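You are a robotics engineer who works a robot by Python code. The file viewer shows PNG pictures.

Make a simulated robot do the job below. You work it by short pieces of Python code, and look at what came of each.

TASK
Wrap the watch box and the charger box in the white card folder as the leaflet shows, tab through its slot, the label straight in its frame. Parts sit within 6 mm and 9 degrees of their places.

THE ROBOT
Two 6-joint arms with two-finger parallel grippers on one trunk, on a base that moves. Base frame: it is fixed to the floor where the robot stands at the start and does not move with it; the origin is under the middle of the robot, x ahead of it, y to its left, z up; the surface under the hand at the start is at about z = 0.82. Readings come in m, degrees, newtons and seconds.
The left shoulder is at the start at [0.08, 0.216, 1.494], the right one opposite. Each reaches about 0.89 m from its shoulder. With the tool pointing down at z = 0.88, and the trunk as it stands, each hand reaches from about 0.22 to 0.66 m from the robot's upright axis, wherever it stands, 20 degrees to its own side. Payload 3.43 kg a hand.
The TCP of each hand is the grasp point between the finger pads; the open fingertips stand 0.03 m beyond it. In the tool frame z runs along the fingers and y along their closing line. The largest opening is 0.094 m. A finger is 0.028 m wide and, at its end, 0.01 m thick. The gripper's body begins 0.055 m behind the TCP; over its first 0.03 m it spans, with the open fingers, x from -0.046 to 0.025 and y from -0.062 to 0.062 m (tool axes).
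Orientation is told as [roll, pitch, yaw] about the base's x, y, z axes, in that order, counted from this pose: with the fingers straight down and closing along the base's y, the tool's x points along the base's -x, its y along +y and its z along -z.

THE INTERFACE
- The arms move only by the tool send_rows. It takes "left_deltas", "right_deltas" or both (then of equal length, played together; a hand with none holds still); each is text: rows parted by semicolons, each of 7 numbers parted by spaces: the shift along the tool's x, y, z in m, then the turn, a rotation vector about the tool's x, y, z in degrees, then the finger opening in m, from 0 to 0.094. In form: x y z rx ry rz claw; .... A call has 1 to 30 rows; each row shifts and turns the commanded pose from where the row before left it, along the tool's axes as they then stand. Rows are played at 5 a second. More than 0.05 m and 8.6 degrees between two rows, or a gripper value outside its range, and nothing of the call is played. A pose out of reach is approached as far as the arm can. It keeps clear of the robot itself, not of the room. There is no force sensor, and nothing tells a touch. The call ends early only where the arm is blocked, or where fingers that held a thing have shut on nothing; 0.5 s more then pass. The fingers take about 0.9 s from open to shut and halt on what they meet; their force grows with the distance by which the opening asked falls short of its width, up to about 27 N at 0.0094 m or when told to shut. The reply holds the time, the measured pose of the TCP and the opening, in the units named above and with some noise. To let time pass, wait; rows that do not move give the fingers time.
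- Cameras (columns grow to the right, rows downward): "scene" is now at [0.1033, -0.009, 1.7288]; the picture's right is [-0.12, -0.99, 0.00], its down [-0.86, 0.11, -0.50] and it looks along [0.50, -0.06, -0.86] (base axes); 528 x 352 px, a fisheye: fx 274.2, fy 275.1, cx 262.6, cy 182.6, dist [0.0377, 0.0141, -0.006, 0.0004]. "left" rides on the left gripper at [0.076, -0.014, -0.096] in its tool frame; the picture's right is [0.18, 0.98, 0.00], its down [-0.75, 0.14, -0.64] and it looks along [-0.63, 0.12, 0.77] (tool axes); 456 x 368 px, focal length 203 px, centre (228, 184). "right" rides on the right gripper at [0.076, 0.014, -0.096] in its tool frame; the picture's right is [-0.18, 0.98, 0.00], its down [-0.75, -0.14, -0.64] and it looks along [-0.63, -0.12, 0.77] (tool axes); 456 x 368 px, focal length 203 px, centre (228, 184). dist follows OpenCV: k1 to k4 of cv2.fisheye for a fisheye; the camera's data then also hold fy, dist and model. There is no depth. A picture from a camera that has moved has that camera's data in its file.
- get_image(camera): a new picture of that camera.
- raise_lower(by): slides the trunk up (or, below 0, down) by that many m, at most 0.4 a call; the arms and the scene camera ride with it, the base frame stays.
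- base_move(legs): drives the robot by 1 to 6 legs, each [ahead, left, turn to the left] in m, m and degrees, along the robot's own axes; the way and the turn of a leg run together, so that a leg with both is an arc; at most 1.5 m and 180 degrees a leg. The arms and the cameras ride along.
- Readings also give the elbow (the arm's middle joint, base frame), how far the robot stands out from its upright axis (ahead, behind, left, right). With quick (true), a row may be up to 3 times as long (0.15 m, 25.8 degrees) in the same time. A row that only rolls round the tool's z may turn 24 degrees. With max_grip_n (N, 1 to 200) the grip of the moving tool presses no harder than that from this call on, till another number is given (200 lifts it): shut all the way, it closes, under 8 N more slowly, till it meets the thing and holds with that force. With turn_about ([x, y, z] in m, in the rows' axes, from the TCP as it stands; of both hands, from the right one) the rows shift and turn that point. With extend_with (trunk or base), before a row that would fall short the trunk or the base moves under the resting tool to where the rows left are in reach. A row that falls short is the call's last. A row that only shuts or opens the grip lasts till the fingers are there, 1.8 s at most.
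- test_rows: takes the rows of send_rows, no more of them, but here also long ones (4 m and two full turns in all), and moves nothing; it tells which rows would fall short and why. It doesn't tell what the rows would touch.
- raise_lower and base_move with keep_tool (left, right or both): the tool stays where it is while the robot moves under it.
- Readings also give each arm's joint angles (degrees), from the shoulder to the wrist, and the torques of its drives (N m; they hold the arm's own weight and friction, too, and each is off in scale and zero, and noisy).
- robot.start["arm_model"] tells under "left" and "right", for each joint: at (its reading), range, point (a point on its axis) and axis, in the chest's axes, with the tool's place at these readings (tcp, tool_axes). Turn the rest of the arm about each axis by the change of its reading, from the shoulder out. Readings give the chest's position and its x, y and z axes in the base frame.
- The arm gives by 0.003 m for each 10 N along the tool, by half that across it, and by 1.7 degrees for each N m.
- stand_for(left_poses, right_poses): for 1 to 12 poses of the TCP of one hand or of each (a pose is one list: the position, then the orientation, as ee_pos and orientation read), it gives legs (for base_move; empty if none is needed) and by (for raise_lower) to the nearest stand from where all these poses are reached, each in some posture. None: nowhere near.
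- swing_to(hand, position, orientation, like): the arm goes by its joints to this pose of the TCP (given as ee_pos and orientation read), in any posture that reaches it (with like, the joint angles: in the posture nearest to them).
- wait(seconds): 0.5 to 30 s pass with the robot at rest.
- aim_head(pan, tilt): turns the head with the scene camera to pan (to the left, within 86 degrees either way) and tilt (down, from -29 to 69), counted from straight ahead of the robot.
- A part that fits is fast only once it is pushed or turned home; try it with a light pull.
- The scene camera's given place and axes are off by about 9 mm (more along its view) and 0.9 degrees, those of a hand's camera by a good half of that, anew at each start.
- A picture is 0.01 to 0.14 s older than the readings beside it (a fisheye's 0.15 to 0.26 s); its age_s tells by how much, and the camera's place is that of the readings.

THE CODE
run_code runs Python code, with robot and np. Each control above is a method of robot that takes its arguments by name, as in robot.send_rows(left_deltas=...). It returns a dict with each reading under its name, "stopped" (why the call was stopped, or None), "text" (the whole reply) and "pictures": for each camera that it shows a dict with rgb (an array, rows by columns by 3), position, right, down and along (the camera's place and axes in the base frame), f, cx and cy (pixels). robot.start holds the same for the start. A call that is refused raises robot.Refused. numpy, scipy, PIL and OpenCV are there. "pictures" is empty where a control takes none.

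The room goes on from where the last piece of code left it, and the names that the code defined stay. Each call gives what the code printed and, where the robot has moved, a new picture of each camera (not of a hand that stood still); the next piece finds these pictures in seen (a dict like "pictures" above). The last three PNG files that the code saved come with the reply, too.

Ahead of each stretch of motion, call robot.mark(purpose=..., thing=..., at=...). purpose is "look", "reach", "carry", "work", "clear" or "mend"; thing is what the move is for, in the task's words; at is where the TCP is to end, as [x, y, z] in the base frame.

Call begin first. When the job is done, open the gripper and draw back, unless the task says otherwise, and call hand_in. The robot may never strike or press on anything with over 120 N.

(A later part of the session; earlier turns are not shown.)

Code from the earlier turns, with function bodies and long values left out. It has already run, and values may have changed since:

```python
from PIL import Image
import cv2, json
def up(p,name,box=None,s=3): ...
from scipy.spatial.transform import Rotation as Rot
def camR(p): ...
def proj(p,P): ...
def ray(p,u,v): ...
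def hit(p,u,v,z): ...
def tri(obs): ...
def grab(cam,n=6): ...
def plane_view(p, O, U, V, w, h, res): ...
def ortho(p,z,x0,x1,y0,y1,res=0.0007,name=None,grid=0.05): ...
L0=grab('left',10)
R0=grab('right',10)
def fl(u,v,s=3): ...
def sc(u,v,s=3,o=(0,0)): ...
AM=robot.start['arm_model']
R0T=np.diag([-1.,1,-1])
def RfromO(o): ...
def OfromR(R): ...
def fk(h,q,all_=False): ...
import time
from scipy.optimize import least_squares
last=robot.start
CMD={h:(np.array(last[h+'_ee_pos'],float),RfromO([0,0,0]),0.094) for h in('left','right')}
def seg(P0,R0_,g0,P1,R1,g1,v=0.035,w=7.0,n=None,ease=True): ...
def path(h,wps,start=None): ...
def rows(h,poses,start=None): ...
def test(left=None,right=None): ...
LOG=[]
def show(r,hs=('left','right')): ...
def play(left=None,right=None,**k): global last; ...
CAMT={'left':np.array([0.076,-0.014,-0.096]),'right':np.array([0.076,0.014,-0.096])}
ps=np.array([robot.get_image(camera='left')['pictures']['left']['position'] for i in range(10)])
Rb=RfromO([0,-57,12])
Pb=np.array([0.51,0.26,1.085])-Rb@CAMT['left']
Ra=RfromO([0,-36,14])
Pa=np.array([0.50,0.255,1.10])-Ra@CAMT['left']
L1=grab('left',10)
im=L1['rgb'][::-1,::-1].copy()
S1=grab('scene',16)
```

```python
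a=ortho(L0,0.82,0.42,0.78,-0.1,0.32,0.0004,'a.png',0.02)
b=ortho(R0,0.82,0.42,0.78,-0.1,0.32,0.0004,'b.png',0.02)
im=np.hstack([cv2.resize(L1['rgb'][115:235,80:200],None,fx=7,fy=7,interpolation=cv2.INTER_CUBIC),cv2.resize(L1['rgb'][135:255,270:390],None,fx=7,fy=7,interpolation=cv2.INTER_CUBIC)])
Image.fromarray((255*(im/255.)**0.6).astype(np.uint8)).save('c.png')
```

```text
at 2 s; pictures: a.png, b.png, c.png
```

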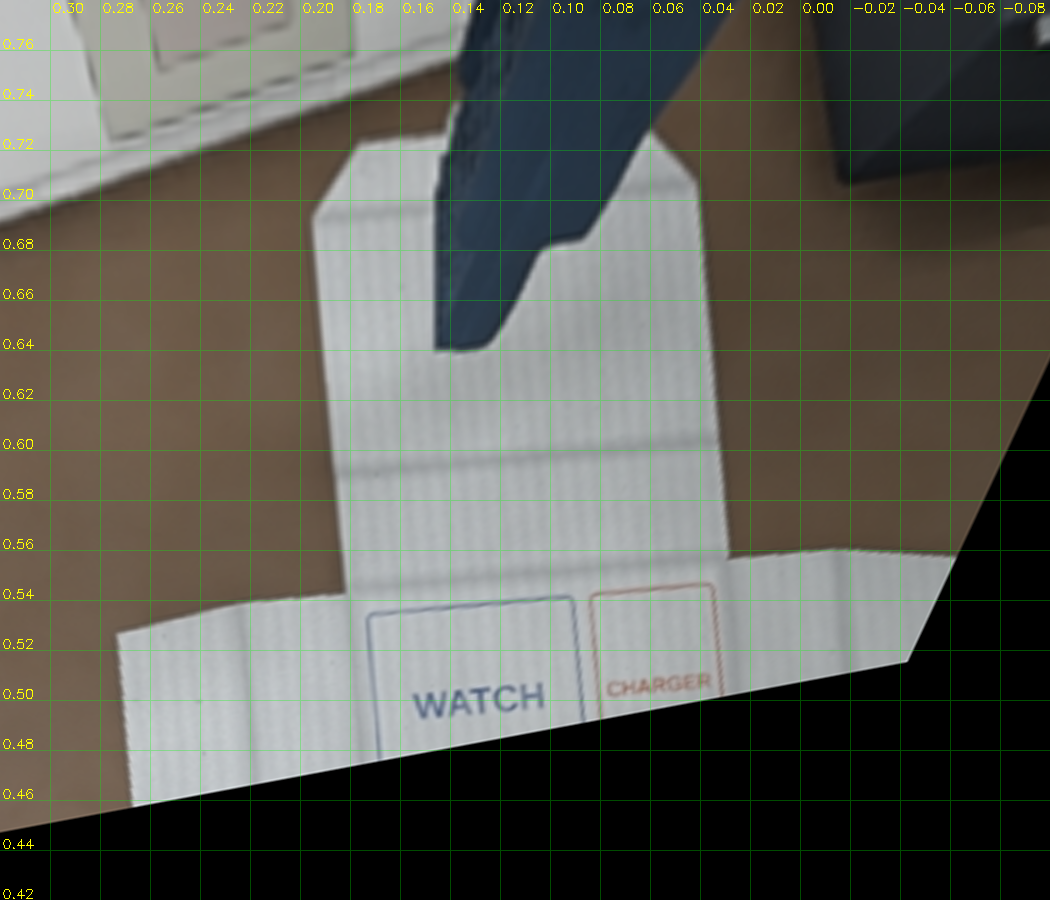

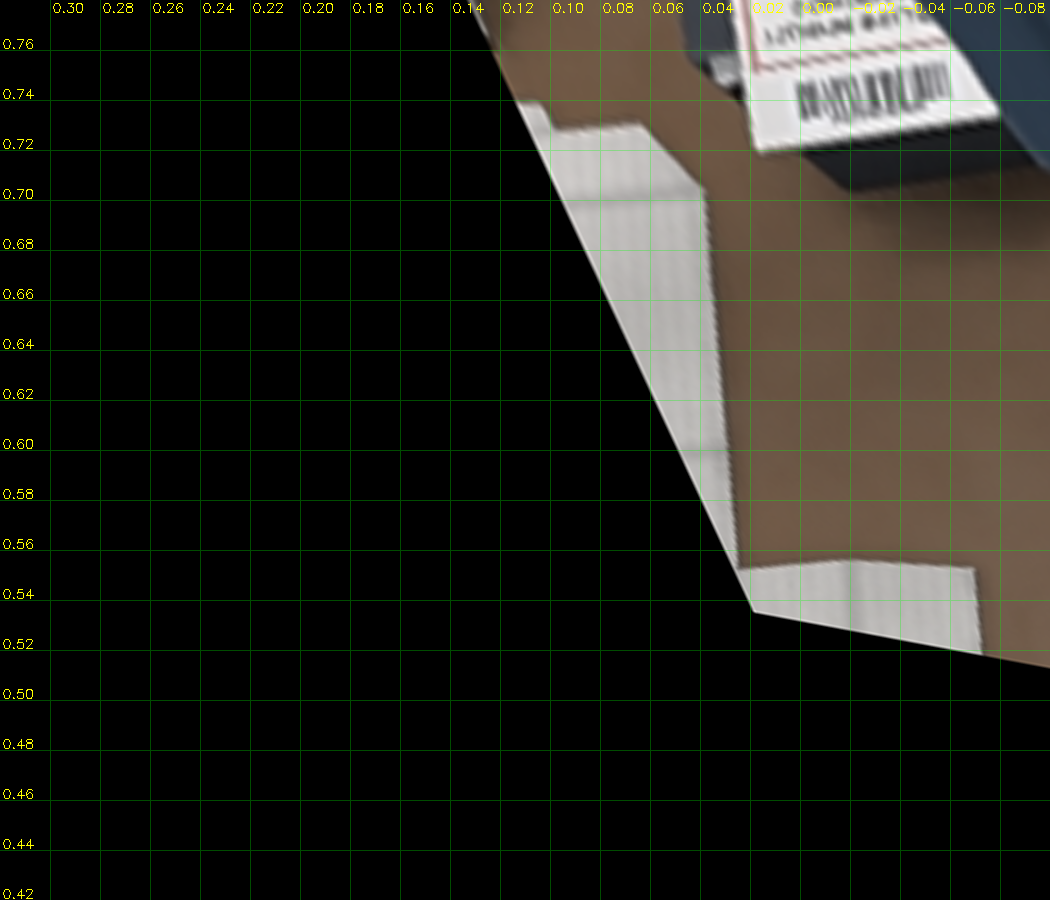

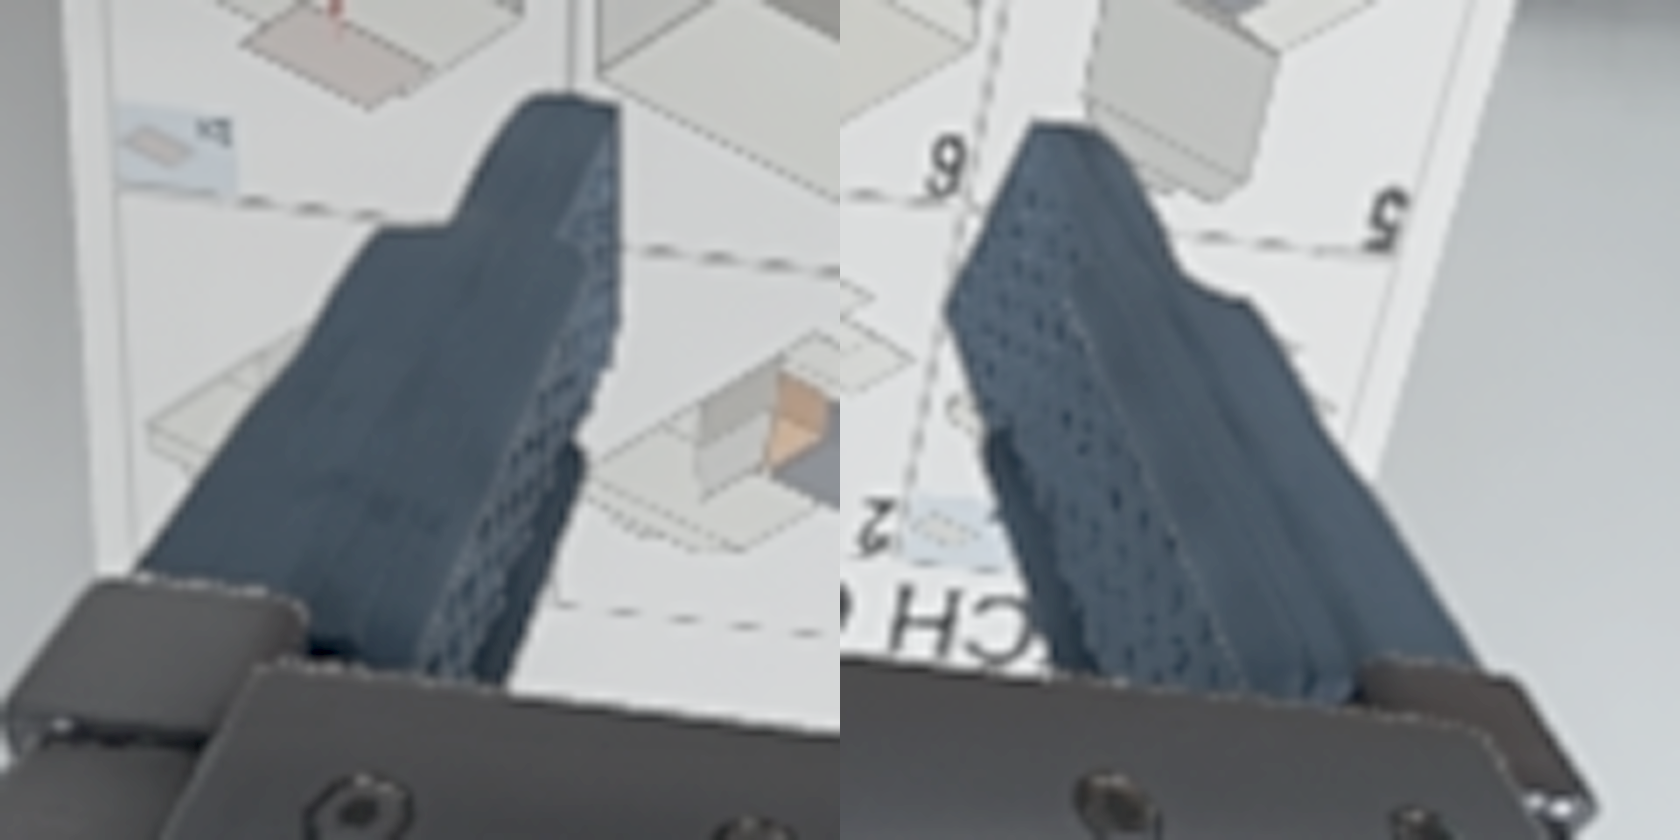

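```python
def nomR(h):
    s=1 if h=='left' else -1
    al=-CAMT[h]/np.linalg.norm(CAMT[h])
    return al
for nm,p,R in(('L0',L0,R0T),('L1',L1,Ra),('R0',R0,R0T)):
    print(nm,(R.T@camR(p)).T.ravel())
print(nomR('left'))
def toolcam(h,p):
    q=dict(p);s=1 if h=='left' else -1
    q['position']=CAMT[h];q['right']=np.array([0.1847*s,0.9828,0]);al=np.array([-0.6304,0.1184*s,0.7672]);al/=np.linalg.norm(al);q['along']=al;q['down']=np.cross(al,q['right']);return q
TL=toolcam('left',L1);TR=toolcam('right',R0)
def c1(u,v):return sc(u,v,7,(80,115))
def c2(u,v):return sc(u-840,v,7,(270,135))
for uv in (c1(618,105),c1(620,320),c2(1032,122),c2(945,305)): print(np.round(uv,1),hit(TL,*uv,0.03))
ims=[]
for T in(TL,TR):
    im=plane_view(T,[0.012,-0.08,0.045],[0,1,0],[0,0,-1],0.16,0.11,0.0002).copy()
    im=(255*(im/255.)**0.6).astype(np.uint8)
    for i in range(0,800,50): cv2.line(im,(i,0),(i,550),(0,200,0),1)
    for i in range(25,550,50): cv2.line(im,(0,i),(800,i),(0,200,0),1)
    ims.append(im)
Image.fromarray(np.hstack(ims)).save('a.png')
im=np.hstack([cv2.resize(R0['rgb'][125:245,70:190],None,fx=7,fy=7,interpolation=cv2.INTER_CUBIC),cv2.resize(R0['rgb'][110:230,280:400],None,fx=7,fy=7,interpolation=cv2.INTER_CUBIC)])
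Image.fromarray((255*(im/255.)**0.6).astype(np.uint8)).save('b.png')
im=np.hstack([cv2.resize(R0['rgb'][100:180,175:255],None,fx=10,fy=10,interpolation=cv2.INTER_CUBIC),cv2.resize(L1['rgb'][10:90,0:80],None,fx=10,fy=10,interpolation=cv2.INTER_CUBIC)])
Image.fromarray((255*(im/255.)**0.6).astype(np.uint8)).save('c.png')
```

```text
L0 [ 0.1846  0.9828  0.0004 -0.7535  0.1417 -0.642  -0.631   0.1182  0.7667]
L1 [ 0.1857  0.9826  0.0004 -0.7534  0.1428 -0.6419 -0.6308  0.1188  0.7668]
R0 [-0.1848  0.9828  0.0002 -0.7545 -0.1418 -0.6408 -0.6298 -0.1186  0.7677]
[-0.6167  0.1136  0.779 ]
[167.9 129.6] [ 0.0112 -0.0423  0.03  ]
[168.1 160.3] [-0.0133 -0.0421  0.03  ]
[297. 152.] [0.0109 0.0484 0.03  ]
[284.6 178.1] [-0.0134  0.0482  0.03  ]
at 2 s; pictures: a.png, b.png, c.png
```

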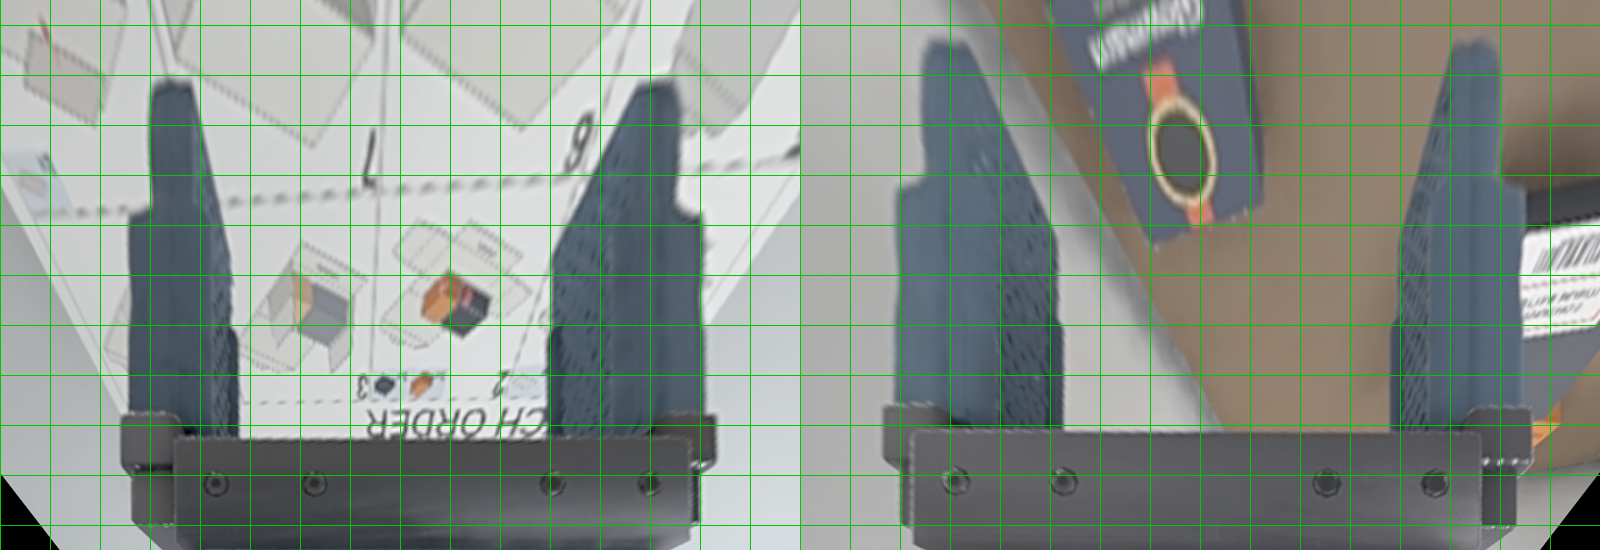

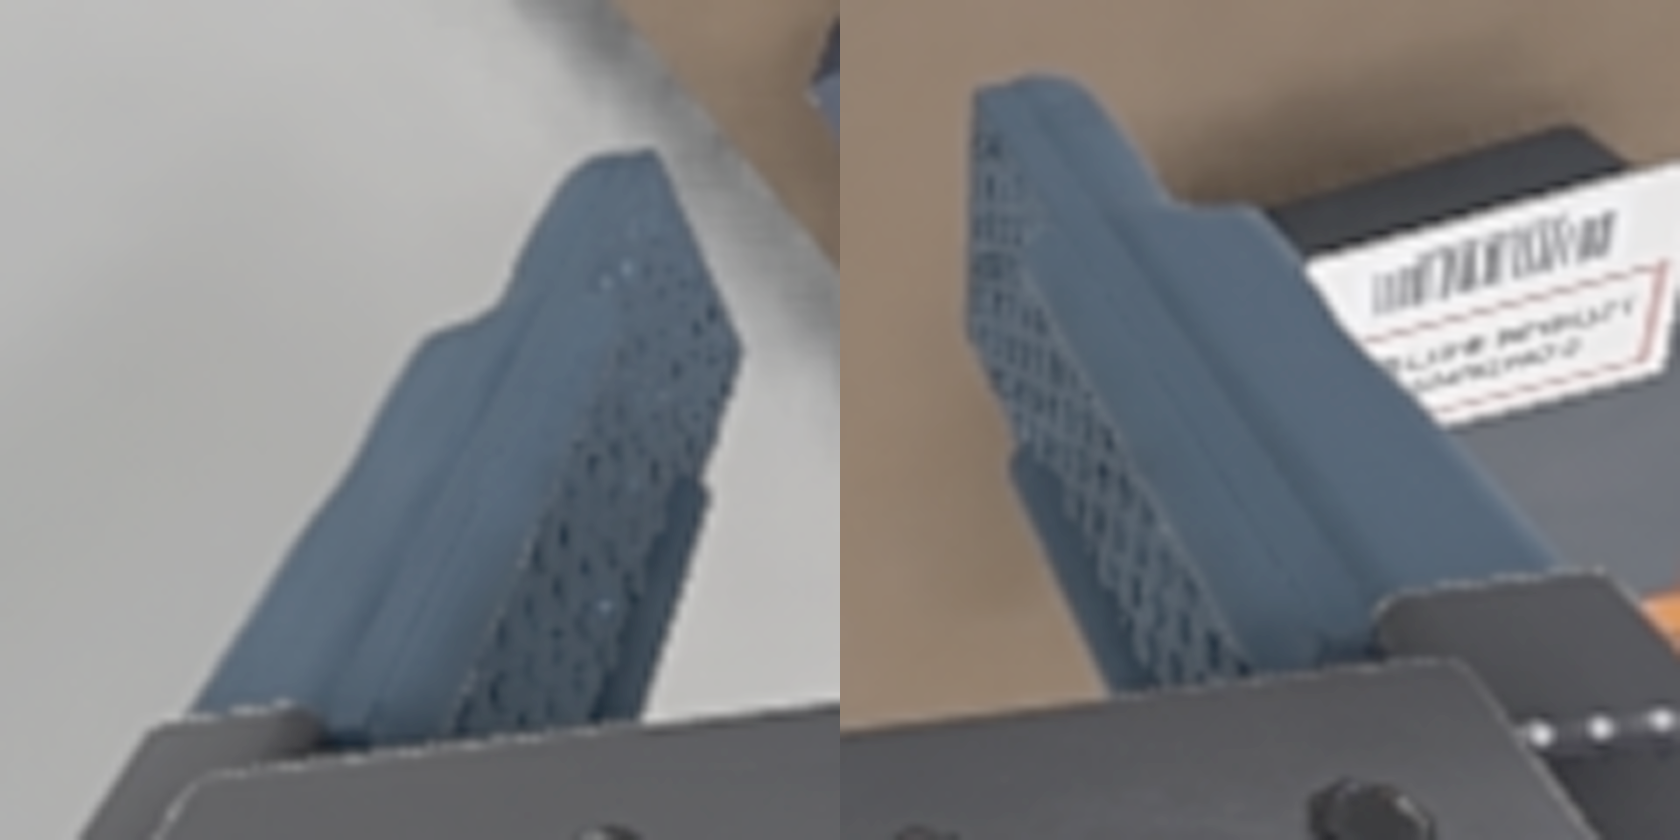

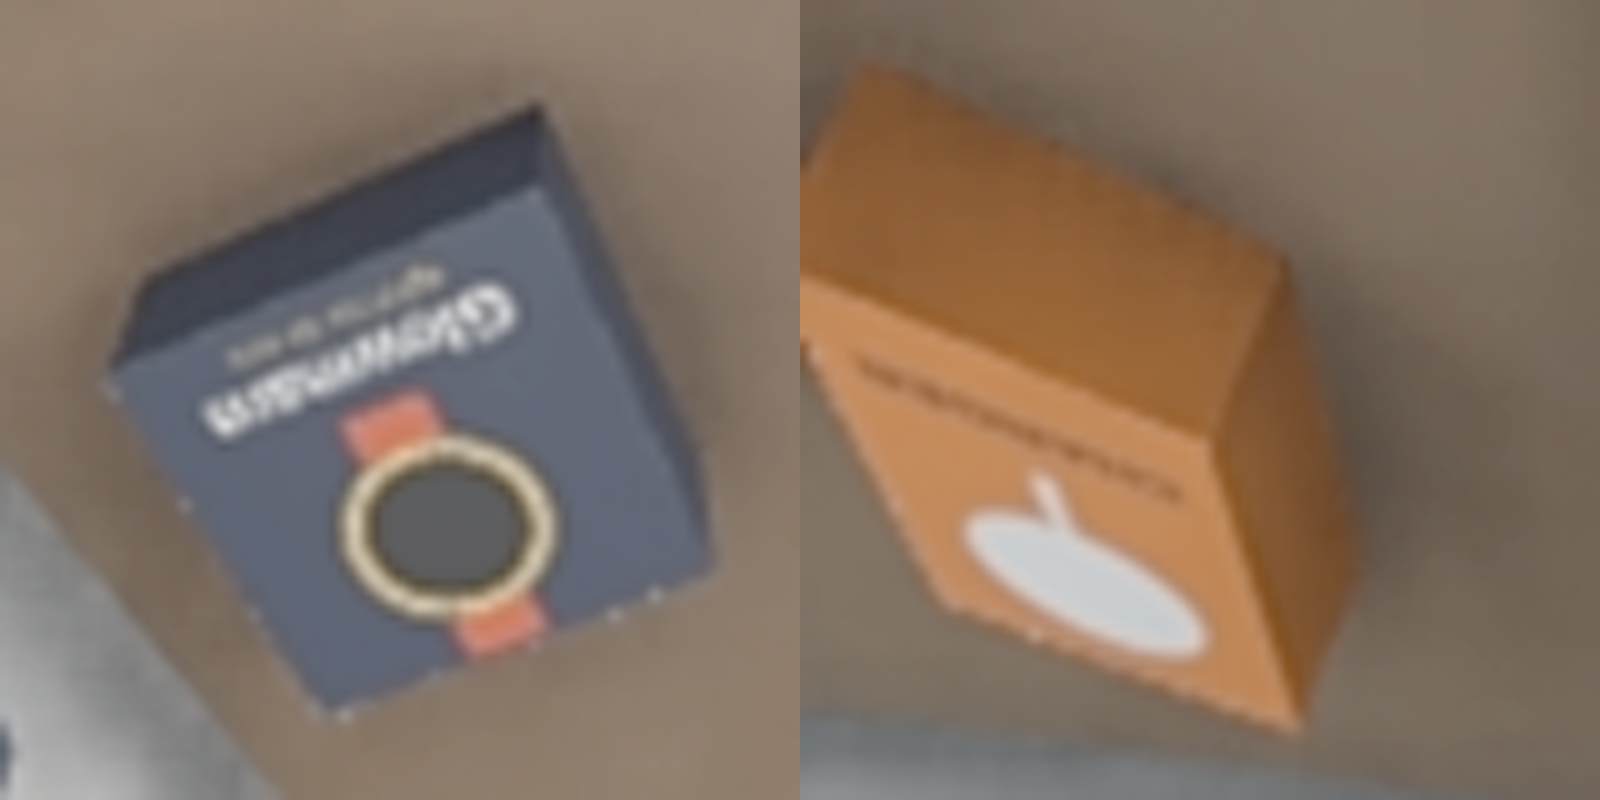

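```python
from scipy.ndimage import map_coordinates, gaussian_filter
PAR={};PRI={}
def addp(n,v,s): PAR[n]=float(v);PRI[n]=(float(v),s)
for c,(st,sr) in dict(scene=(.009,.9),left=(.004,.5),right=(.004,.5)).items():
    for i in range(3): addp(f'{c}_t{i}',0,st);addp(f'{c}_r{i}',0,np.radians(sr))
VIEWS={}
def addview(n,p,cam,st=.0007,sr=.08):
    VIEWS[n]=(p,cam)
    if st:
        for i in range(3): addp(f'{n}_t{i}',0,st);addp(f'{n}_r{i}',0,np.radians(sr))
def corr(p,cam,P=None,n=None):
    P=P or PAR
    t=np.array([P[f'{cam}_t{i}']+P.get(f'{n}_t{i}',0) for i in range(3)]);r=np.array([P[f'{cam}_r{i}']+P.get(f'{n}_r{i}',0) for i in range(3)])
    R=camR(p);q=dict(p);q['position']=np.array(p['position'])+R@t;R=R@Rot.from_rotvec(r).as_matrix();q['right'],q['down'],q['along']=R.T;return q
def V(n,P=None): return corr(*VIEWS[n],P,n)
addview('TL',TL,'left',0);addview('TR',TR,'right',0)
addview('S1',S1,'scene');addview('L0',L0,'left');addview('L1',L1,'left');addview('R0',R0,'right')
addp('tw',.013,.002);addp('tz',.03,.0005);addp('tg',.047,.0005);addp('zt',.82,.005)
for n,v in dict(fx=.50,fy=.101,fa=np.radians(5.2)).items(): addp(n,v,.1)
for n,v in dict(a=.051,b=.077,sw=.044,sf=.048,swh=.049,sfh=.042,bw=.046,lid=.103,ff=.028,ffh=.057,lh=.077,tab=.010,tbh=.02,tbh2=.017,fw=.044,sl0=.015,sl1=.022,slh=.023).items(): addp(n,v,.005)
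addp('ct',.0015,.0003)
def boxp(n,x,y,a,l,w,h):
    for k,v,s in(('x',x,.1),('y',y,.1),('a',np.radians(a),.5),('l',l,.01),('w',w,.01),('h',h,.01)): addp(n+k,v,s)
boxp('W',.66,-.33,14,.078,.078,.04);boxp('C',.87,.03,-13,.078,.045,.04)
def Rz(a): return np.array([[np.cos(a),-np.sin(a),0],[np.sin(a),np.cos(a),0],[0,0,1]])
def boxc(n,sx,sy,sz,d=None):
    d=d or n
    return lambda P:np.array([P[n+'x'],P[n+'y'],P['zt']+P.get(n+'z',0)])+Rz(P[n+'a'])@[sx*P[d+'l']/2,sy*P[d+'w']/2,sz*P[d+'h']]
def fpt(ex,ey,f='f'):
    c=compile(f'({ex},{ey},0)','e','eval')
    return lambda P:np.array([P[f+'x'],P[f+'y'],P['zt']+P['ct']])+Rz(P[f+'a'])@eval(c,{},P)
def fold_edges(f='f'):
    E=[]
    for s in('','-'):
        pts=[('-a-fw','0'),('-a-fw','lh'),('-swh','lh'),('-swh','b+sw'),('-sfh','b+sw+sf'),('sfh','b+sw+sf'),('swh','b+sw'),('swh','lh'),('a+bw+lid','lh'),('a+bw+lid+ff','ffh'),('a+bw+lid+ff','tbh'),('a+bw+lid+ff+tab','tbh2'),('a+bw+lid+ff+tab','0')]
        pts=[fpt(x,f'{s}({y})',f) for x,y in pts];E+=list(zip(pts[:-1],pts[1:]))
    return E
PTS=[];EDG={}
def tip(sx,sy): return lambda P:np.array([sx*P['tw'],sy*P['tg'],P['tz']])
for uv,s in zip((c1(618,105),c1(620,320),c2(1032,122),c2(945,305)),((1,-1),(-1,-1),(1,1),(-1,1))): PTS.append(('TL',tip(*s),uv,.6))
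for uv,s in zip((sc(655,150,7,(70,125)),sc(743,352,7,(70,125)),sc(974-840,92,7,(280,110)),sc(967-840,335,7,(280,110))),((1,-1),(-1,-1),(1,1),(-1,1))): PTS.append(('TR',tip(*s),uv,.6))
for uv,s in(((541,100),(-1,1,0)),((540,192),(-1,1,1)),((145,280),(-1,-1,0)),((103,375),(-1,-1,1)),((325,722),(1,-1,1)),((716,568),(1,1,1))): PTS.append(('R0',boxc('W',*s),sc(*uv,10,(175,100)),.7))
for uv,s in(((62,57),(-1,-1,0)),((486,262),(-1,1,0)),((410,445),(-1,1,1)),((500,735),(1,1,1)),((145,603),(1,-1,1)),((567,565),(1,1,0))): PTS.append(('L1',boxc('C',*s),sc(*uv,10,(0,10)),.7))
s6=lambda u,v:sc(u,v,6,(160,110))
for uv,f in(((410,86),boxc('C',1,1,1)),((489,88),boxc('C',1,-1,1)),((399,173),boxc('C',-1,1,1)),((480,177),boxc('C',-1,-1,1)),((965,437),boxc('W',-1,1,0)),
   ((77,671),fpt('sfh','b+sw+sf')),((82,799),fpt('-sfh','b+sw+sf')),((632,569),fpt('sfh','-b-sw-sf')),((660,696),fpt('-sfh','-b-sw-sf')),((250,863),fpt('-a-fw','lh')),((520,815),fpt('-a-fw','-lh')),((204,421),fpt('a+bw+lid','lh')),((441,383),fpt('a+bw+lid','-lh'))): PTS.append(('S1',f,s6(*uv),1.))
for v,uv,f in(('L0',(577,898),fpt('sfh','b+sw+sf')),('L0',(1042,641),fpt('a+bw+lid','-lh')),('L0',(781,621),fpt('a+bw+lid','lh')),('R0',(109,737),fpt('a+bw+lid','-lh')),('R0',(233,1005),fpt('sfh','-b-sw-sf'))): PTS.append((v,f,fl(*uv),1.))
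def camrays(p,uv):
    R=camR(p);return np.array([R.T@ray(p,*x) for x in uv])
def resid(P,free,views=None):
    r=[(P[k]-PRI[k][0])/PRI[k][1] for k in free];VV={n:V(n,P) for n in (views or VIEWS)}
    for v,f,uv,s in PTS:
        if v in VV: r+=list((proj(VV[v],f(P))-uv)/s)
    for key,L in EDG.items():
        if key[0] not in VV: continue
        p=VV[key[0]];R=camR(p)
        for A,B,d,s in L:
            n=np.cross(A(P)-p['position'],B(P)-p['position']);n=R.T@n/np.linalg.norm(n)
            e=d@n*p['f'];e=np.sign(e)*np.sqrt(2*.5**2*(np.sqrt(1+(e/.5)**2)-1))
            r+=list(e/s)
    return np.array(r)
def solve(free=None,views=None):
    free=free or list(PAR);sc_=np.array([min(PRI[k][1],.01) for k in free])
    def F(x):
        P=dict(PAR);P.update(zip(free,x*sc_));return resid(P,free,views)
    o=least_squares(F,np.array([PAR[k] for k in free])/sc_,method='lm',max_nfev=8*(len(free)+1),ftol=1e-4)
    PAR.update(zip(free,o.x*sc_));global SD;SD=dict(zip(free,np.sqrt(np.diag(np.linalg.inv(o.jac.T@o.jac)))*sc_));print('cost',round(2*o.cost,1),'n',len(o.fun))
def gmask(cam,gap=.094):
    m=np.ones((368,456),np.uint8);T=V('TL' if cam=='left' else 'TR')
    def blk(x,y,z):
        pts=proj(T,[[a,b,c] for a in x for b in y for c in z]);cv2.fillConvexPoly(m,cv2.convexHull(pts.astype(np.int32)),0)
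    for s in(1,-1):
        blk((-.014,.014),(s*gap/2,s*(gap/2+.011)),(.03,-.05));blk((-.016,.016),(s*gap/2,s*(gap/2+.017)),(.004,-.06))
    blk((-.046,.027),(-.066,.066),(-.052,-.09));m[235:]=0
    return cv2.erode(m,np.ones((9,9),np.uint8))
def meas(vn,key,E,mask=None,rng=2.5,step=2.5,thr=5,s0=.3):
    p=V(vn);img=p['rgb'].astype(float);L=[];DR=[]
    for A,B in E:
        a,b=A(PAR),B(PAR)
        if min((a-p['position'])@p['along'],(b-p['position'])@p['along'])<.01: continue
        ln=np.linalg.norm(proj(p,a)-proj(p,b));n=min(int((ln-4)/step),60)
        if n<1: continue
        t=np.linspace(2.2/ln,1-2.2/ln,n+1);X=a+t[:,None]*(b-a);uv=proj(p,X);tg=proj(p,X+(b-a)*1e-3)-uv;tg/=np.linalg.norm(tg,axis=1)[:,None];nr=tg[:,::-1]*[1,-1];out=[]
        for u,nn,tt in zip(uv,nr,tg):
            if not(3<u[0]<img.shape[1]-4 and 3<u[1]<img.shape[0]-4): continue
            if mask is not None and not mask[int(u[1]),int(u[0])]: continue
            o=np.arange(-rng-1,rng+1.01,.25);pr=0
            for k in(-1,0,1):
                q=u+o[:,None]*nn+k*tt;pr=pr+np.stack([map_coordinates(img[...,c],[q[:,1],q[:,0]],order=1,mode='nearest') for c in range(3)],1)/3
            g=np.linalg.norm(pr[6:]-pr[:-6],axis=1)/1.5/1.73;oo=o[3:-3];i=np.argmax(g)
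            if g[i]<thr or i in(0,len(g)-1): continue
            w=np.clip(g-.6*g[i],0,None)*(abs(oo-oo[i])<1.3);out.append(u+nn*(w@oo/w.sum()))
        if out: L.append((A,B,camrays(p,out),s0*np.sqrt(max(1,len(out)/3))));DR+=out
    EDG[(vn,key)]=L;return np.array(DR)
def box_edges(vn,n,d=None):
    p=V(vn);E=[];c=Rz(PAR[n+'a']).T@(p['position']-boxc(n,0,0,0,d)(PAR));d_=d or n
    vis={('x',s):s*c[0]>PAR[d_+'l']/2 for s in(1,-1)};vis.update({('y',s):s*c[1]>PAR[d_+'w']/2 for s in(1,-1)})
    B=lambda *a:boxc(n,*a,d)
    for s in(1,-1):
        E+=[(B(s,-1,1),B(s,1,1)),(B(-1,s,1),B(1,s,1))]
        if vis['x',s]:E.append((B(s,-1,0),B(s,1,0)))
        if vis['y',s]:E.append((B(-1,s,0),B(1,s,0)))
        for s2 in(1,-1):
            if vis['x',s] or vis['y',s2]:E.append((B(s,s2,0),B(s,s2,1)))
    return E
def pp(*ks):
    print('  '.join(f"{k}={np.degrees(PAR[k]):.2f}deg" if (k[-1]=='a' and len(k)>1) or '_r' in k else f"{k}={PAR[k]*1000:.1f}({SD.get(k,0)*1000:.1f})" for k in ks))
t0=time.time();solve()
ML,MR=gmask('left'),gmask('right')
for it in range(2):
    meas('S1','f',fold_edges());meas('L0','f',fold_edges(),ML);meas('R0','f',fold_edges(),MR)
    meas('R0','W',box_edges('R0','W'),MR,1.5);meas('L1','C',box_edges('L1','C'),ML,1.5);meas('S1','C',box_edges('S1','C'),None,1.5)
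    solve()
print(time.time()-t0)
def rep():
    for c in('scene','left','right'): pp(*[k for k in PAR if k.startswith(c)])
    pp(*[k for k in PAR if '_' not in k])
rep()
```

```text
cost 22.2 n 156
cost 80.6 n 724
cost 84.2 n 734
3.7288944721221924
scene_t0=-0.8(4.8)  scene_r0=0.90deg  scene_t1=0.8(5.3)  scene_r1=0.06deg  scene_t2=15.2(3.1)  scene_r2=-0.16deg
left_t0=-3.0(0.9)  left_r0=0.49deg  left_t1=0.9(0.8)  left_r1=0.03deg  left_t2=-7.5(1.3)  left_r2=0.13deg
right_t0=-1.9(0.6)  right_r0=0.15deg  right_t1=2.5(0.9)  right_r1=-0.10deg  right_t2=-1.0(1.3)  right_r2=-0.16deg
tw=13.0(0.2)  tz=30.0(0.5)  tg=47.2(0.4)  zt=820.2(2.0)  fx=495.0(1.3)  fy=95.4(1.1)  fa=5.16deg  a=51.9(3.2)  b=77.6(3.7)  sw=44.6(3.7)  sf=50.0(2.1)  swh=49.9(0.4)  sfh=42.0(0.4)  bw=46.6(3.9)  lid=103.6(3.9)  ff=28.5(0.8)  ffh=56.2(0.8)  lh=78.3(0.3)  tab=10.0(5.0)  tbh=20.0(5.0)  tbh2=17.0(5.0)  fw=44.3(3.2)  sl0=15.0(5.0)  sl1=22.0(5.0)  slh=23.0(5.0)  ct=1.5(0.3)  Wx=667.1(2.0)  Wy=-324.9(1.3)  Wa=13.50deg  Wl=77.8(0.8)  Ww=80.9(0.7)  Wh=38.3(1.1)  Cx=885.6(3.0)  Cy=18.9(1.5)  Ca=-10.39deg  Cl=79.1(1.0)  Cw=49.4(0.4)  Ch=38.1(0.5)
at 2 s; pictures: none, as the robot has not moved
```

```python
def FW(x,y,z=0,f='f'): return np.array([PAR[f+'x'],PAR[f+'y'],PAR['zt']])+Rz(PAR[f+'a'])@[x,y,z]
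def WF(P,f='f'): return Rz(PAR[f+'a']).T@(np.array(P)-[PAR[f+'x'],PAR[f+'y'],PAR['zt']])
def fortho(p,z,x0,x1,y0,y1,res=.00025,name=None,grid=.01,f='f',gam=1):
    q=dict(p);R=Rz(PAR[f+'a']).T;q['position']=WF(p['position'],f)
    for k in('right','down','along'): q[k]=R@p[k]
    if gam!=1: q['rgb']=(255*(p['rgb']/255.)**gam).astype(np.uint8)
    return ortho(q,z,x0,x1,y0,y1,res,name,grid)
fortho(V('L0'),.0015,-.04,.25,-.14,.19,.00025,'a.png')
fortho(V('S1'),.0015,-.16,.25,-.19,.19,.00035,'b.png',.02)
for uv in((1001,858),(668,450),(695,1100)): print(hit(V('R0'),*fl(*uv),.82))
print('table corner back',hit(V('S1'),*sc(870,298),.82),hit(V('S1'),*sc(228,545),.82),hit(V('S1'),*sc(490,865),.82))
print('label near left',tri([(V('R0'),*fl(160,705)),(V('L0'),*fl(1308,642))]))
print('label far left',tri([(V('R0'),*fl(175,616)),(V('L0'),*fl(1241,548))]))
print('disp',tri([(V('S1'),*s6(485,177)),(V('L0'),*fl(1137,447))]),tri([(V('S1'),*s6(655,145)),(V('L0'),*fl(1330,450))]),tri([(V('R0'),*fl(135,660)),(V('L0'),*fl(1222,585))]))
```

```text
[ 0.5448 -0.4542  0.82  ]
[ 0.898  -0.3356  0.82  ]
[ 0.4811 -0.2756  0.82  ]
table corner back [ 1.0997 -0.2635  0.82  ] [0.7514 0.7446 0.82  ] [0.2817 0.3007 0.82  ]
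label near left (array([ 0.6736, -0.0457,  0.894 ]), [array([0. , 0.1]), array([ 0. , -0.1])])
label far left (array([ 0.728 , -0.0359,  0.895 ]), [array([0.1, 0.3]), array([ 0. , -0.3])])
disp (array([ 0.81  , -0.0089,  0.8914]), [array([0.1, 0.2]), array([0.1, 0.6])]) (array([ 0.8251, -0.1222,  0.8921]), [array([-0. , -0.1]), array([-0.1, -0.2])]) (array([ 0.705 , -0.0216,  0.8909]), [array([-0. , -0.1]), array([-0. ,  0.1])])
at 2 s; pictures: a.png, b.png
```

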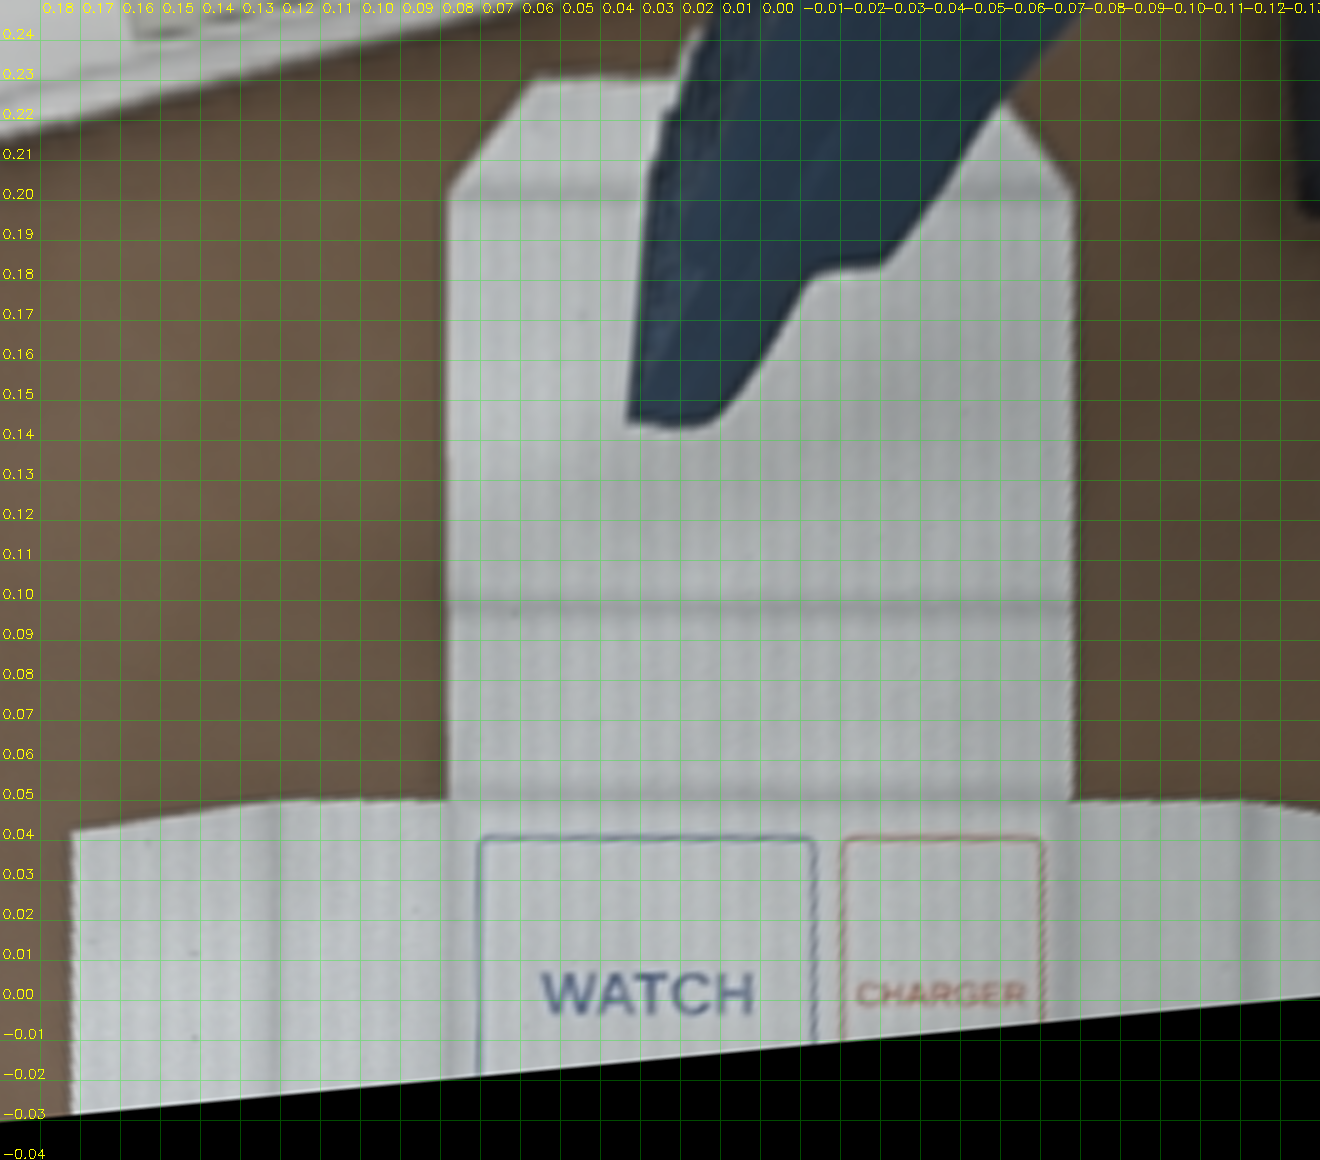

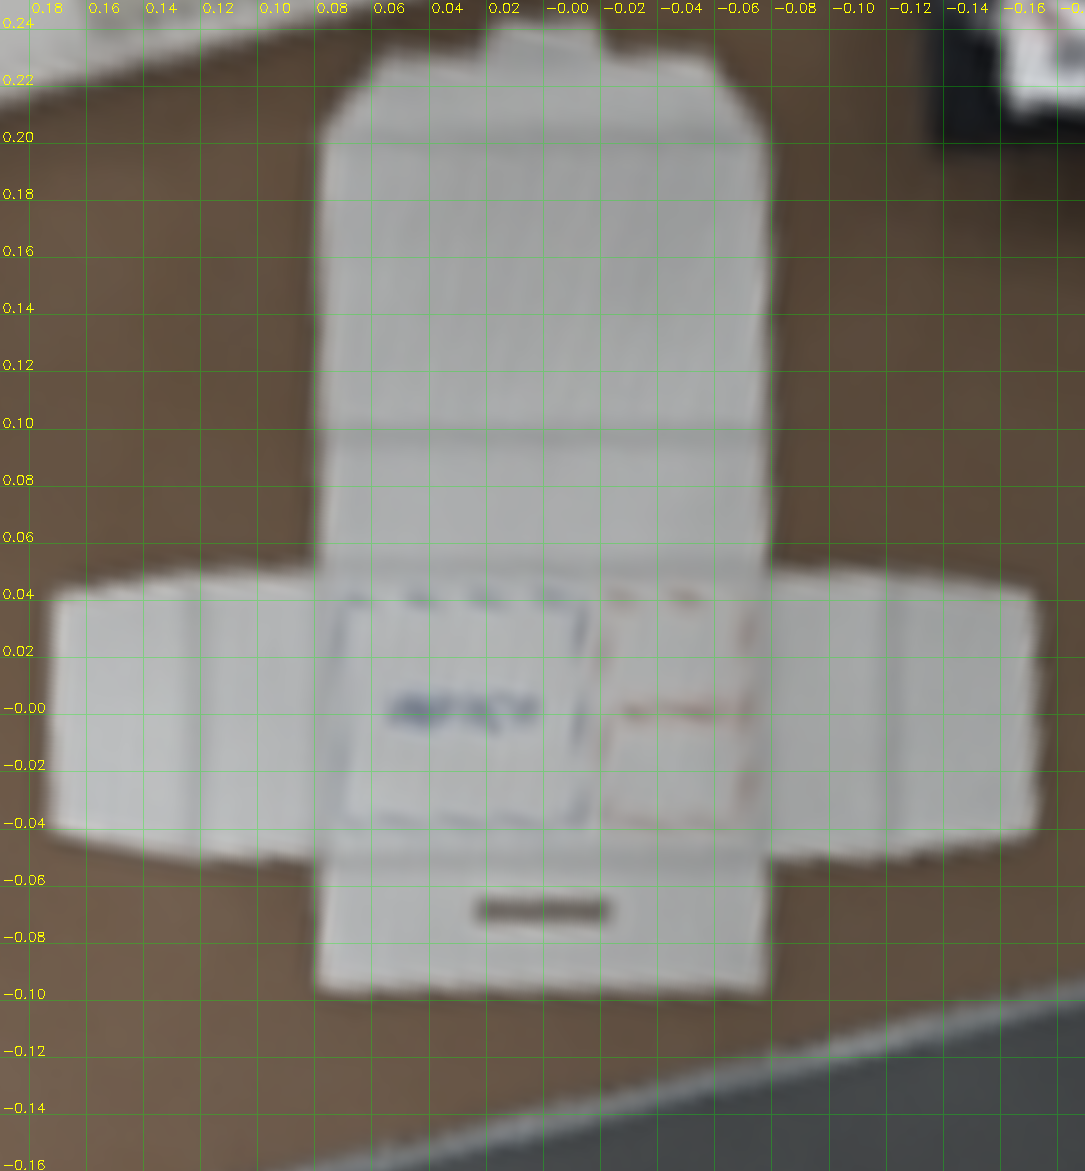

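```python
nw=np.array([-np.sin(np.radians(18.8)),np.cos(np.radians(18.8))])
for uv in((824,1003),(880,1098)):
    for z in(0,.08):
        X=hit(V('R0'),*fl(*uv),z);print(X,'wall dist from watch centre',nw@(np.array([.667,-.325])-X[:2]))
def ik(h,P,R,chest,head=0,q0=None):
    q0=np.array(q0 if q0 is not None else last[h+'_joint angles'],float);Rc=Rz(np.radians(head));Pl=Rc.T@(np.array(P)-chest);Rl=Rc.T@R;idx=[0,1,3,4,5,6]
    def F(x):
        q=np.zeros(7);q[idx]=x;p,r=fk(h,q);return np.r_[(p-Pl)*1000,np.degrees(Rot.from_matrix(r@Rl.T).as_rotvec())*3]
    rg=np.array(AM[h]['range'])[idx];o=least_squares(F,np.clip(q0[idx],rg[:,0]+.1,rg[:,1]-.1),bounds=(rg[:,0],rg[:,1]));q=np.zeros(7);q[idx]=o.x
    return np.round(q,1),round(float(np.linalg.norm(o.fun)),2)
ch=np.array([.12,.04,1.333])
print(ik('left',[.877,.0205,.868],RfromO([0,-35,-10.4]),ch),ik('left',[.85,.026,.93],RfromO([0,-35,-10.4]),ch))
print(ik('right',[.667,-.325,.865],RfromO([0,0,-76.5]),ch),ik('right',[.667,-.325,.912],RfromO([0,0,-76.5]),ch))
ch=np.array([.12,.04,1.48])
for h,P,o in(('left',FW(0,-.046,.05),[0,-35,5]),('right',FW(0,.028,.11),[0,0,-85]),('right',FW(0,.028,.11),[0,0,95]),('left',FW(0,.187,.03),[0,0,-85]),('right',FW(0,-.187,.03),[0,0,95]),('left',FW(0,.1,.12),[0,0,-85]),('right',FW(-.11,0,.03),[0,0,5]),('left',FW(.245,-.04,.03),[0,0,5]),('right',FW(.17,-.092,.03),[0,0,95])):
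    print(h,P,o,ik(h,P,RfromO(o),ch))
print(robot.stand_for(left_poses=[[.877,.0205,.868,0,-35,-10.4]],right_poses=[[.667,-.325,.865,0,0,-76.5]])['text'])
```

```text
[ 0.5175 -0.5031  0.    ] wall dist from watch centre 0.1204581653914119
[ 0.5161 -0.4873  0.08  ] wall dist from watch centre 0.1050570760182782
[ 0.3982 -0.5459  0.    ] wall dist from watch centre 0.12250087772996196
[ 0.4049 -0.5272  0.08  ] wall dist from watch centre 0.10696045543642271
(array([-20.9,  47.2,   0. ,  35.2,  -8. , -48.2,  14. ]), 0.0) (array([-21.3,  38.6,   0. ,  62.4,  -6.8, -66.7,  11.7]), 0.0)
(array([  17.7,   23. ,    0. ,   83.7,    0. , -106.7,   58.8]), 0.0) (array([  17.7,   24.9,    0. ,   89.4,    0. , -114.3,   58.8]), 0.0)
left [0.4992 0.0496 0.8702] [0, -35, 5] (array([-49.9, -10.1,   0. ,  92.5, -31.4, -64.2,  64.2]), 0.0)
right [0.4925 0.1233 0.9302] [0, 0, -85] (array([-45.6,   9.9,   0. ,  87.8,   0. , -97.6, 130.6]), 0.0)
right [0.4925 0.1233 0.9302] [0, 0, 95] (array([-45.6,   9.9,   0. ,  87.7,   0. , -97.6, -49.4]), 0.0)
left [0.4782 0.2817 0.8502] [0, 0, -85] (array([  5.3, -11.2,   0. ,  96.6,   0. , -85.4, -90.3]), 0.0)
right [ 0.5118 -0.0908  0.8502] [0, 0, 95] (array([-15.2,  -4.3,   0. ,  90. ,   0. , -85.7, -79.8]), 0.0)
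left [0.4861 0.195  0.9402] [0, 0, -85] (array([ -12. ,   -9.9,    0. ,  111.6,    0. , -101.7,  -73. ]), 0.0)
right [0.3855 0.0856 0.8502] [0, 0, 5] (array([-54.6,  -4.8,   0. ,  90.5,   0. , -85.7,  49.6]), 0.0)
left [0.7426 0.0776 0.8502] [0, 0, 5] (array([-18.2,  46.7,   0. ,  12.5,   0. , -54.6,  23.1]), 20.78)
right [0.6726 0.0191 0.8502] [0, 0, 95] (array([-22.4,  31.8,   0. ,  39.6,   0. , -71.4, -72.6]), 0.0)
legs: [[0.15, -0.075, 0.0], [0.0, 0.0, -15.0]]
by: -0.2
at 2 s; pictures: scene
```

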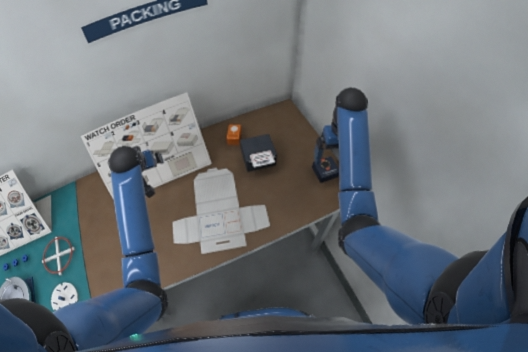

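```python
robot.mark(purpose='reach',thing='charger box and watch box',at=[.855,.0245,.925])
pl=path('left',[dict(p=[.735,-.0155,1.085],o=[0,-35,-10.4],g=.078,n=13)]);pr=path('right',[dict(p=[.547,-.365,1.07],o=[0,0,-76.5],n=13)])
test(pl,pr)
r=play(pl,pr)
if not r['stopped']:
    L2=grab('left');R2=grab('right')
    r=robot.base_move(legs=[[.12,.04,0]]);last=r;print(r['text'])
```

```text
every row is in reach
left [ 0.7326 -0.0153  1.0876] [ -0.3 -35.  -10. ] gap 0.078 | err mm [-2.4  0.2  2.6] deg [-0.24  0.04  0.23]
   q [-21.4  39.1   0.   61.1  -6.8 -65.7  12.1] tq [ 0.37 19.89  0.24  8.29 -0.14  0.79 -0.1 ]
right [ 0.5457 -0.3655  1.0686] [ -0.2  -0.2 -76.5] gap 0.0937 | err mm [-1.3 -0.5 -1.4] deg [-0.24  0.15 -0.  ]
   q [  17.7   24.4    0.    89.3   -0.3 -113.7   58.7] tq [ 0.33 16.77 -1.22  7.19 -0.03  0.2  -0.11]
t 5.2 stopped None chest [-0.0006  0.0003  1.4931]
time: 7.7
left_ee_pos: [0.8539, 0.023, 1.0867]
left_orientation: [-0.3, -35.0, -10.3]
left_finger_gap: 0.078
left_joint angles: [-21.4, 39.0, 0.0, 61.1, -6.8, -65.7, 12.1]
left_joint torques: [0.1, 20.52, 0.18, 7.85, -0.13, 0.82, -0.07]
left_elbow: [0.4373, 0.1609, 1.2366]
right_ee_pos: [0.667, -0.3272, 1.067]
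right_orientation: [-0.3, -0.2, -76.7]
right_finger_gap: 0.0937
right_joint angles: [17.7, 24.4, 0.0, 89.3, -0.3, -113.7, 58.6]
right_joint torques: [0.64, 17.54, -0.74, 6.55, 0.03, 0.1, -0.09]
right_elbow: [0.3744, -0.2327, 1.1793]
trunk travel left (down, up): [-0.825, 0.015]
robot x, y, heading: [0.1186, 0.0395, -0.0]
stands out: [0.77, 0.389, 0.347, 0.413]
chest position: [0.1219, 0.0422, 1.4937]
chest axes: [[1.0, -0.0037, -0.0015], [0.0037, 1.0, -0.0003], [0.0015, 0.0002, 1.0]]
head pan, tilt: [-7.0, 59.8]
at 8 s; pictures: scene, right, left
```

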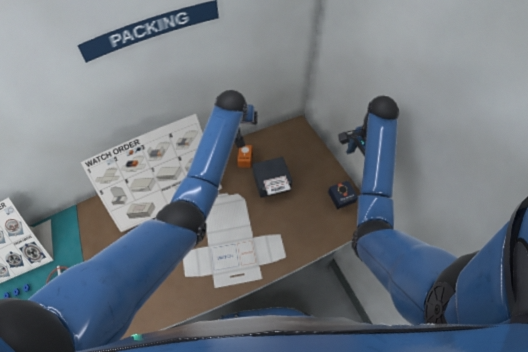

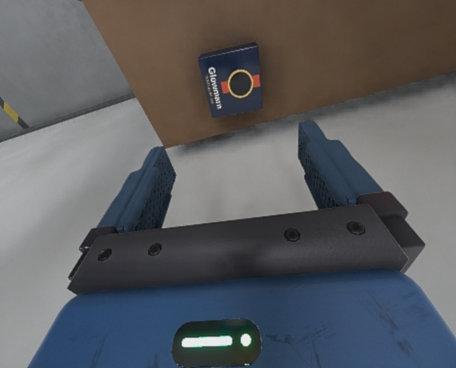

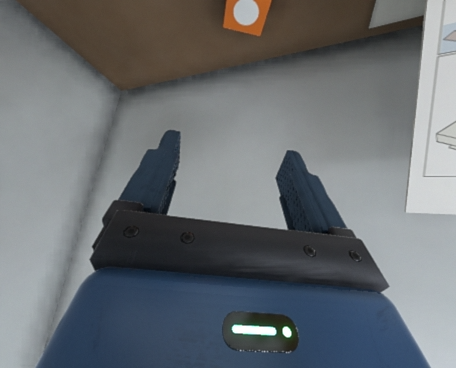

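```python
S3=grab('scene');L3=grab('left');R3=grab('right')
r=robot.raise_lower(by=-.16);last=r;print(r['text'])
S4=grab('scene');L4=grab('left');R4=grab('right')
Image.fromarray(np.hstack([L2['rgb'],R2['rgb']])).resize((1824,736),Image.LANCZOS).save('a.png')
up(S4,'b.png',(40,60,400,300),4)
for n,p in dict(L2=L2,L3=L3,L4=L4,R2=R2,R3=R3,R4=R4,S3=S3,S4=S4).items(): print(n,p['position'],p['along'],p['right'])
```

```text
time: 10.2
left_ee_pos: [0.8527, 0.0209, 0.9279]
left_orientation: [-0.3, -35.0, -10.3]
left_finger_gap: 0.078
left_joint angles: [-21.4, 39.1, 0.0, 61.1, -6.8, -65.7, 12.1]
left_joint torques: [0.4, 20.67, 0.29, 7.68, -0.25, 0.89, -0.01]
left_elbow: [0.4377, 0.1588, 1.0755]
right_ee_pos: [0.6642, -0.3278, 0.9088]
right_orientation: [-0.2, -0.2, -76.7]
right_finger_gap: 0.0937
right_joint angles: [17.7, 24.6, 0.0, 89.2, -0.3, -113.8, 58.6]
right_joint torques: [0.4, 16.82, -0.85, 6.58, 0.05, 0.28, -0.1]
right_elbow: [0.3758, -0.2314, 1.0195]
trunk travel left (down, up): [-0.665, 0.175]
robot x, y, heading: [0.1184, 0.0395, -0.0]
stands out: [0.769, 0.389, 0.347, 0.414]
chest position: [0.1197, 0.0403, 1.334]
chest axes: [[1.0, -0.0039, 0.0], [0.0039, 1.0, 0.0], [0.0, 0.0, 1.0]]
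head pan, tilt: [-7.0, 59.8]
L2 [ 0.6143 -0.0084  1.1237] [ 0.9631 -0.0529 -0.2637] [ 0.0245  0.9937 -0.1102]
L3 [0.7355 0.0304 1.1212] [ 0.9617 -0.0594 -0.2675] [ 0.0304  0.9934 -0.1112]
L4 [0.7341 0.0279 0.9628] [ 0.9626 -0.056  -0.265 ] [ 0.0283  0.9938 -0.1073]
R2 [ 0.5445 -0.2871  1.1655] [ 0.0309 -0.6439 -0.7645] [ 0.9987  0.0498 -0.0016]
R3 [ 0.6627 -0.2491  1.1644] [ 0.027  -0.6425 -0.7658] [ 0.999   0.0459 -0.0034]
R4 [ 0.6616 -0.2491  1.0058] [ 0.0289 -0.6436 -0.7649] [ 0.9989  0.0463 -0.0013]
S3 [0.2251 0.0315 1.7286] [ 0.4979 -0.0637 -0.8649] [-0.1261 -0.992   0.0004]
S4 [0.2225 0.031  1.5689] [ 0.4993 -0.0636 -0.8641] [-0.1263 -0.992   0.    ]
at 10 s; pictures: scene, right, left, a.png, b.png
```

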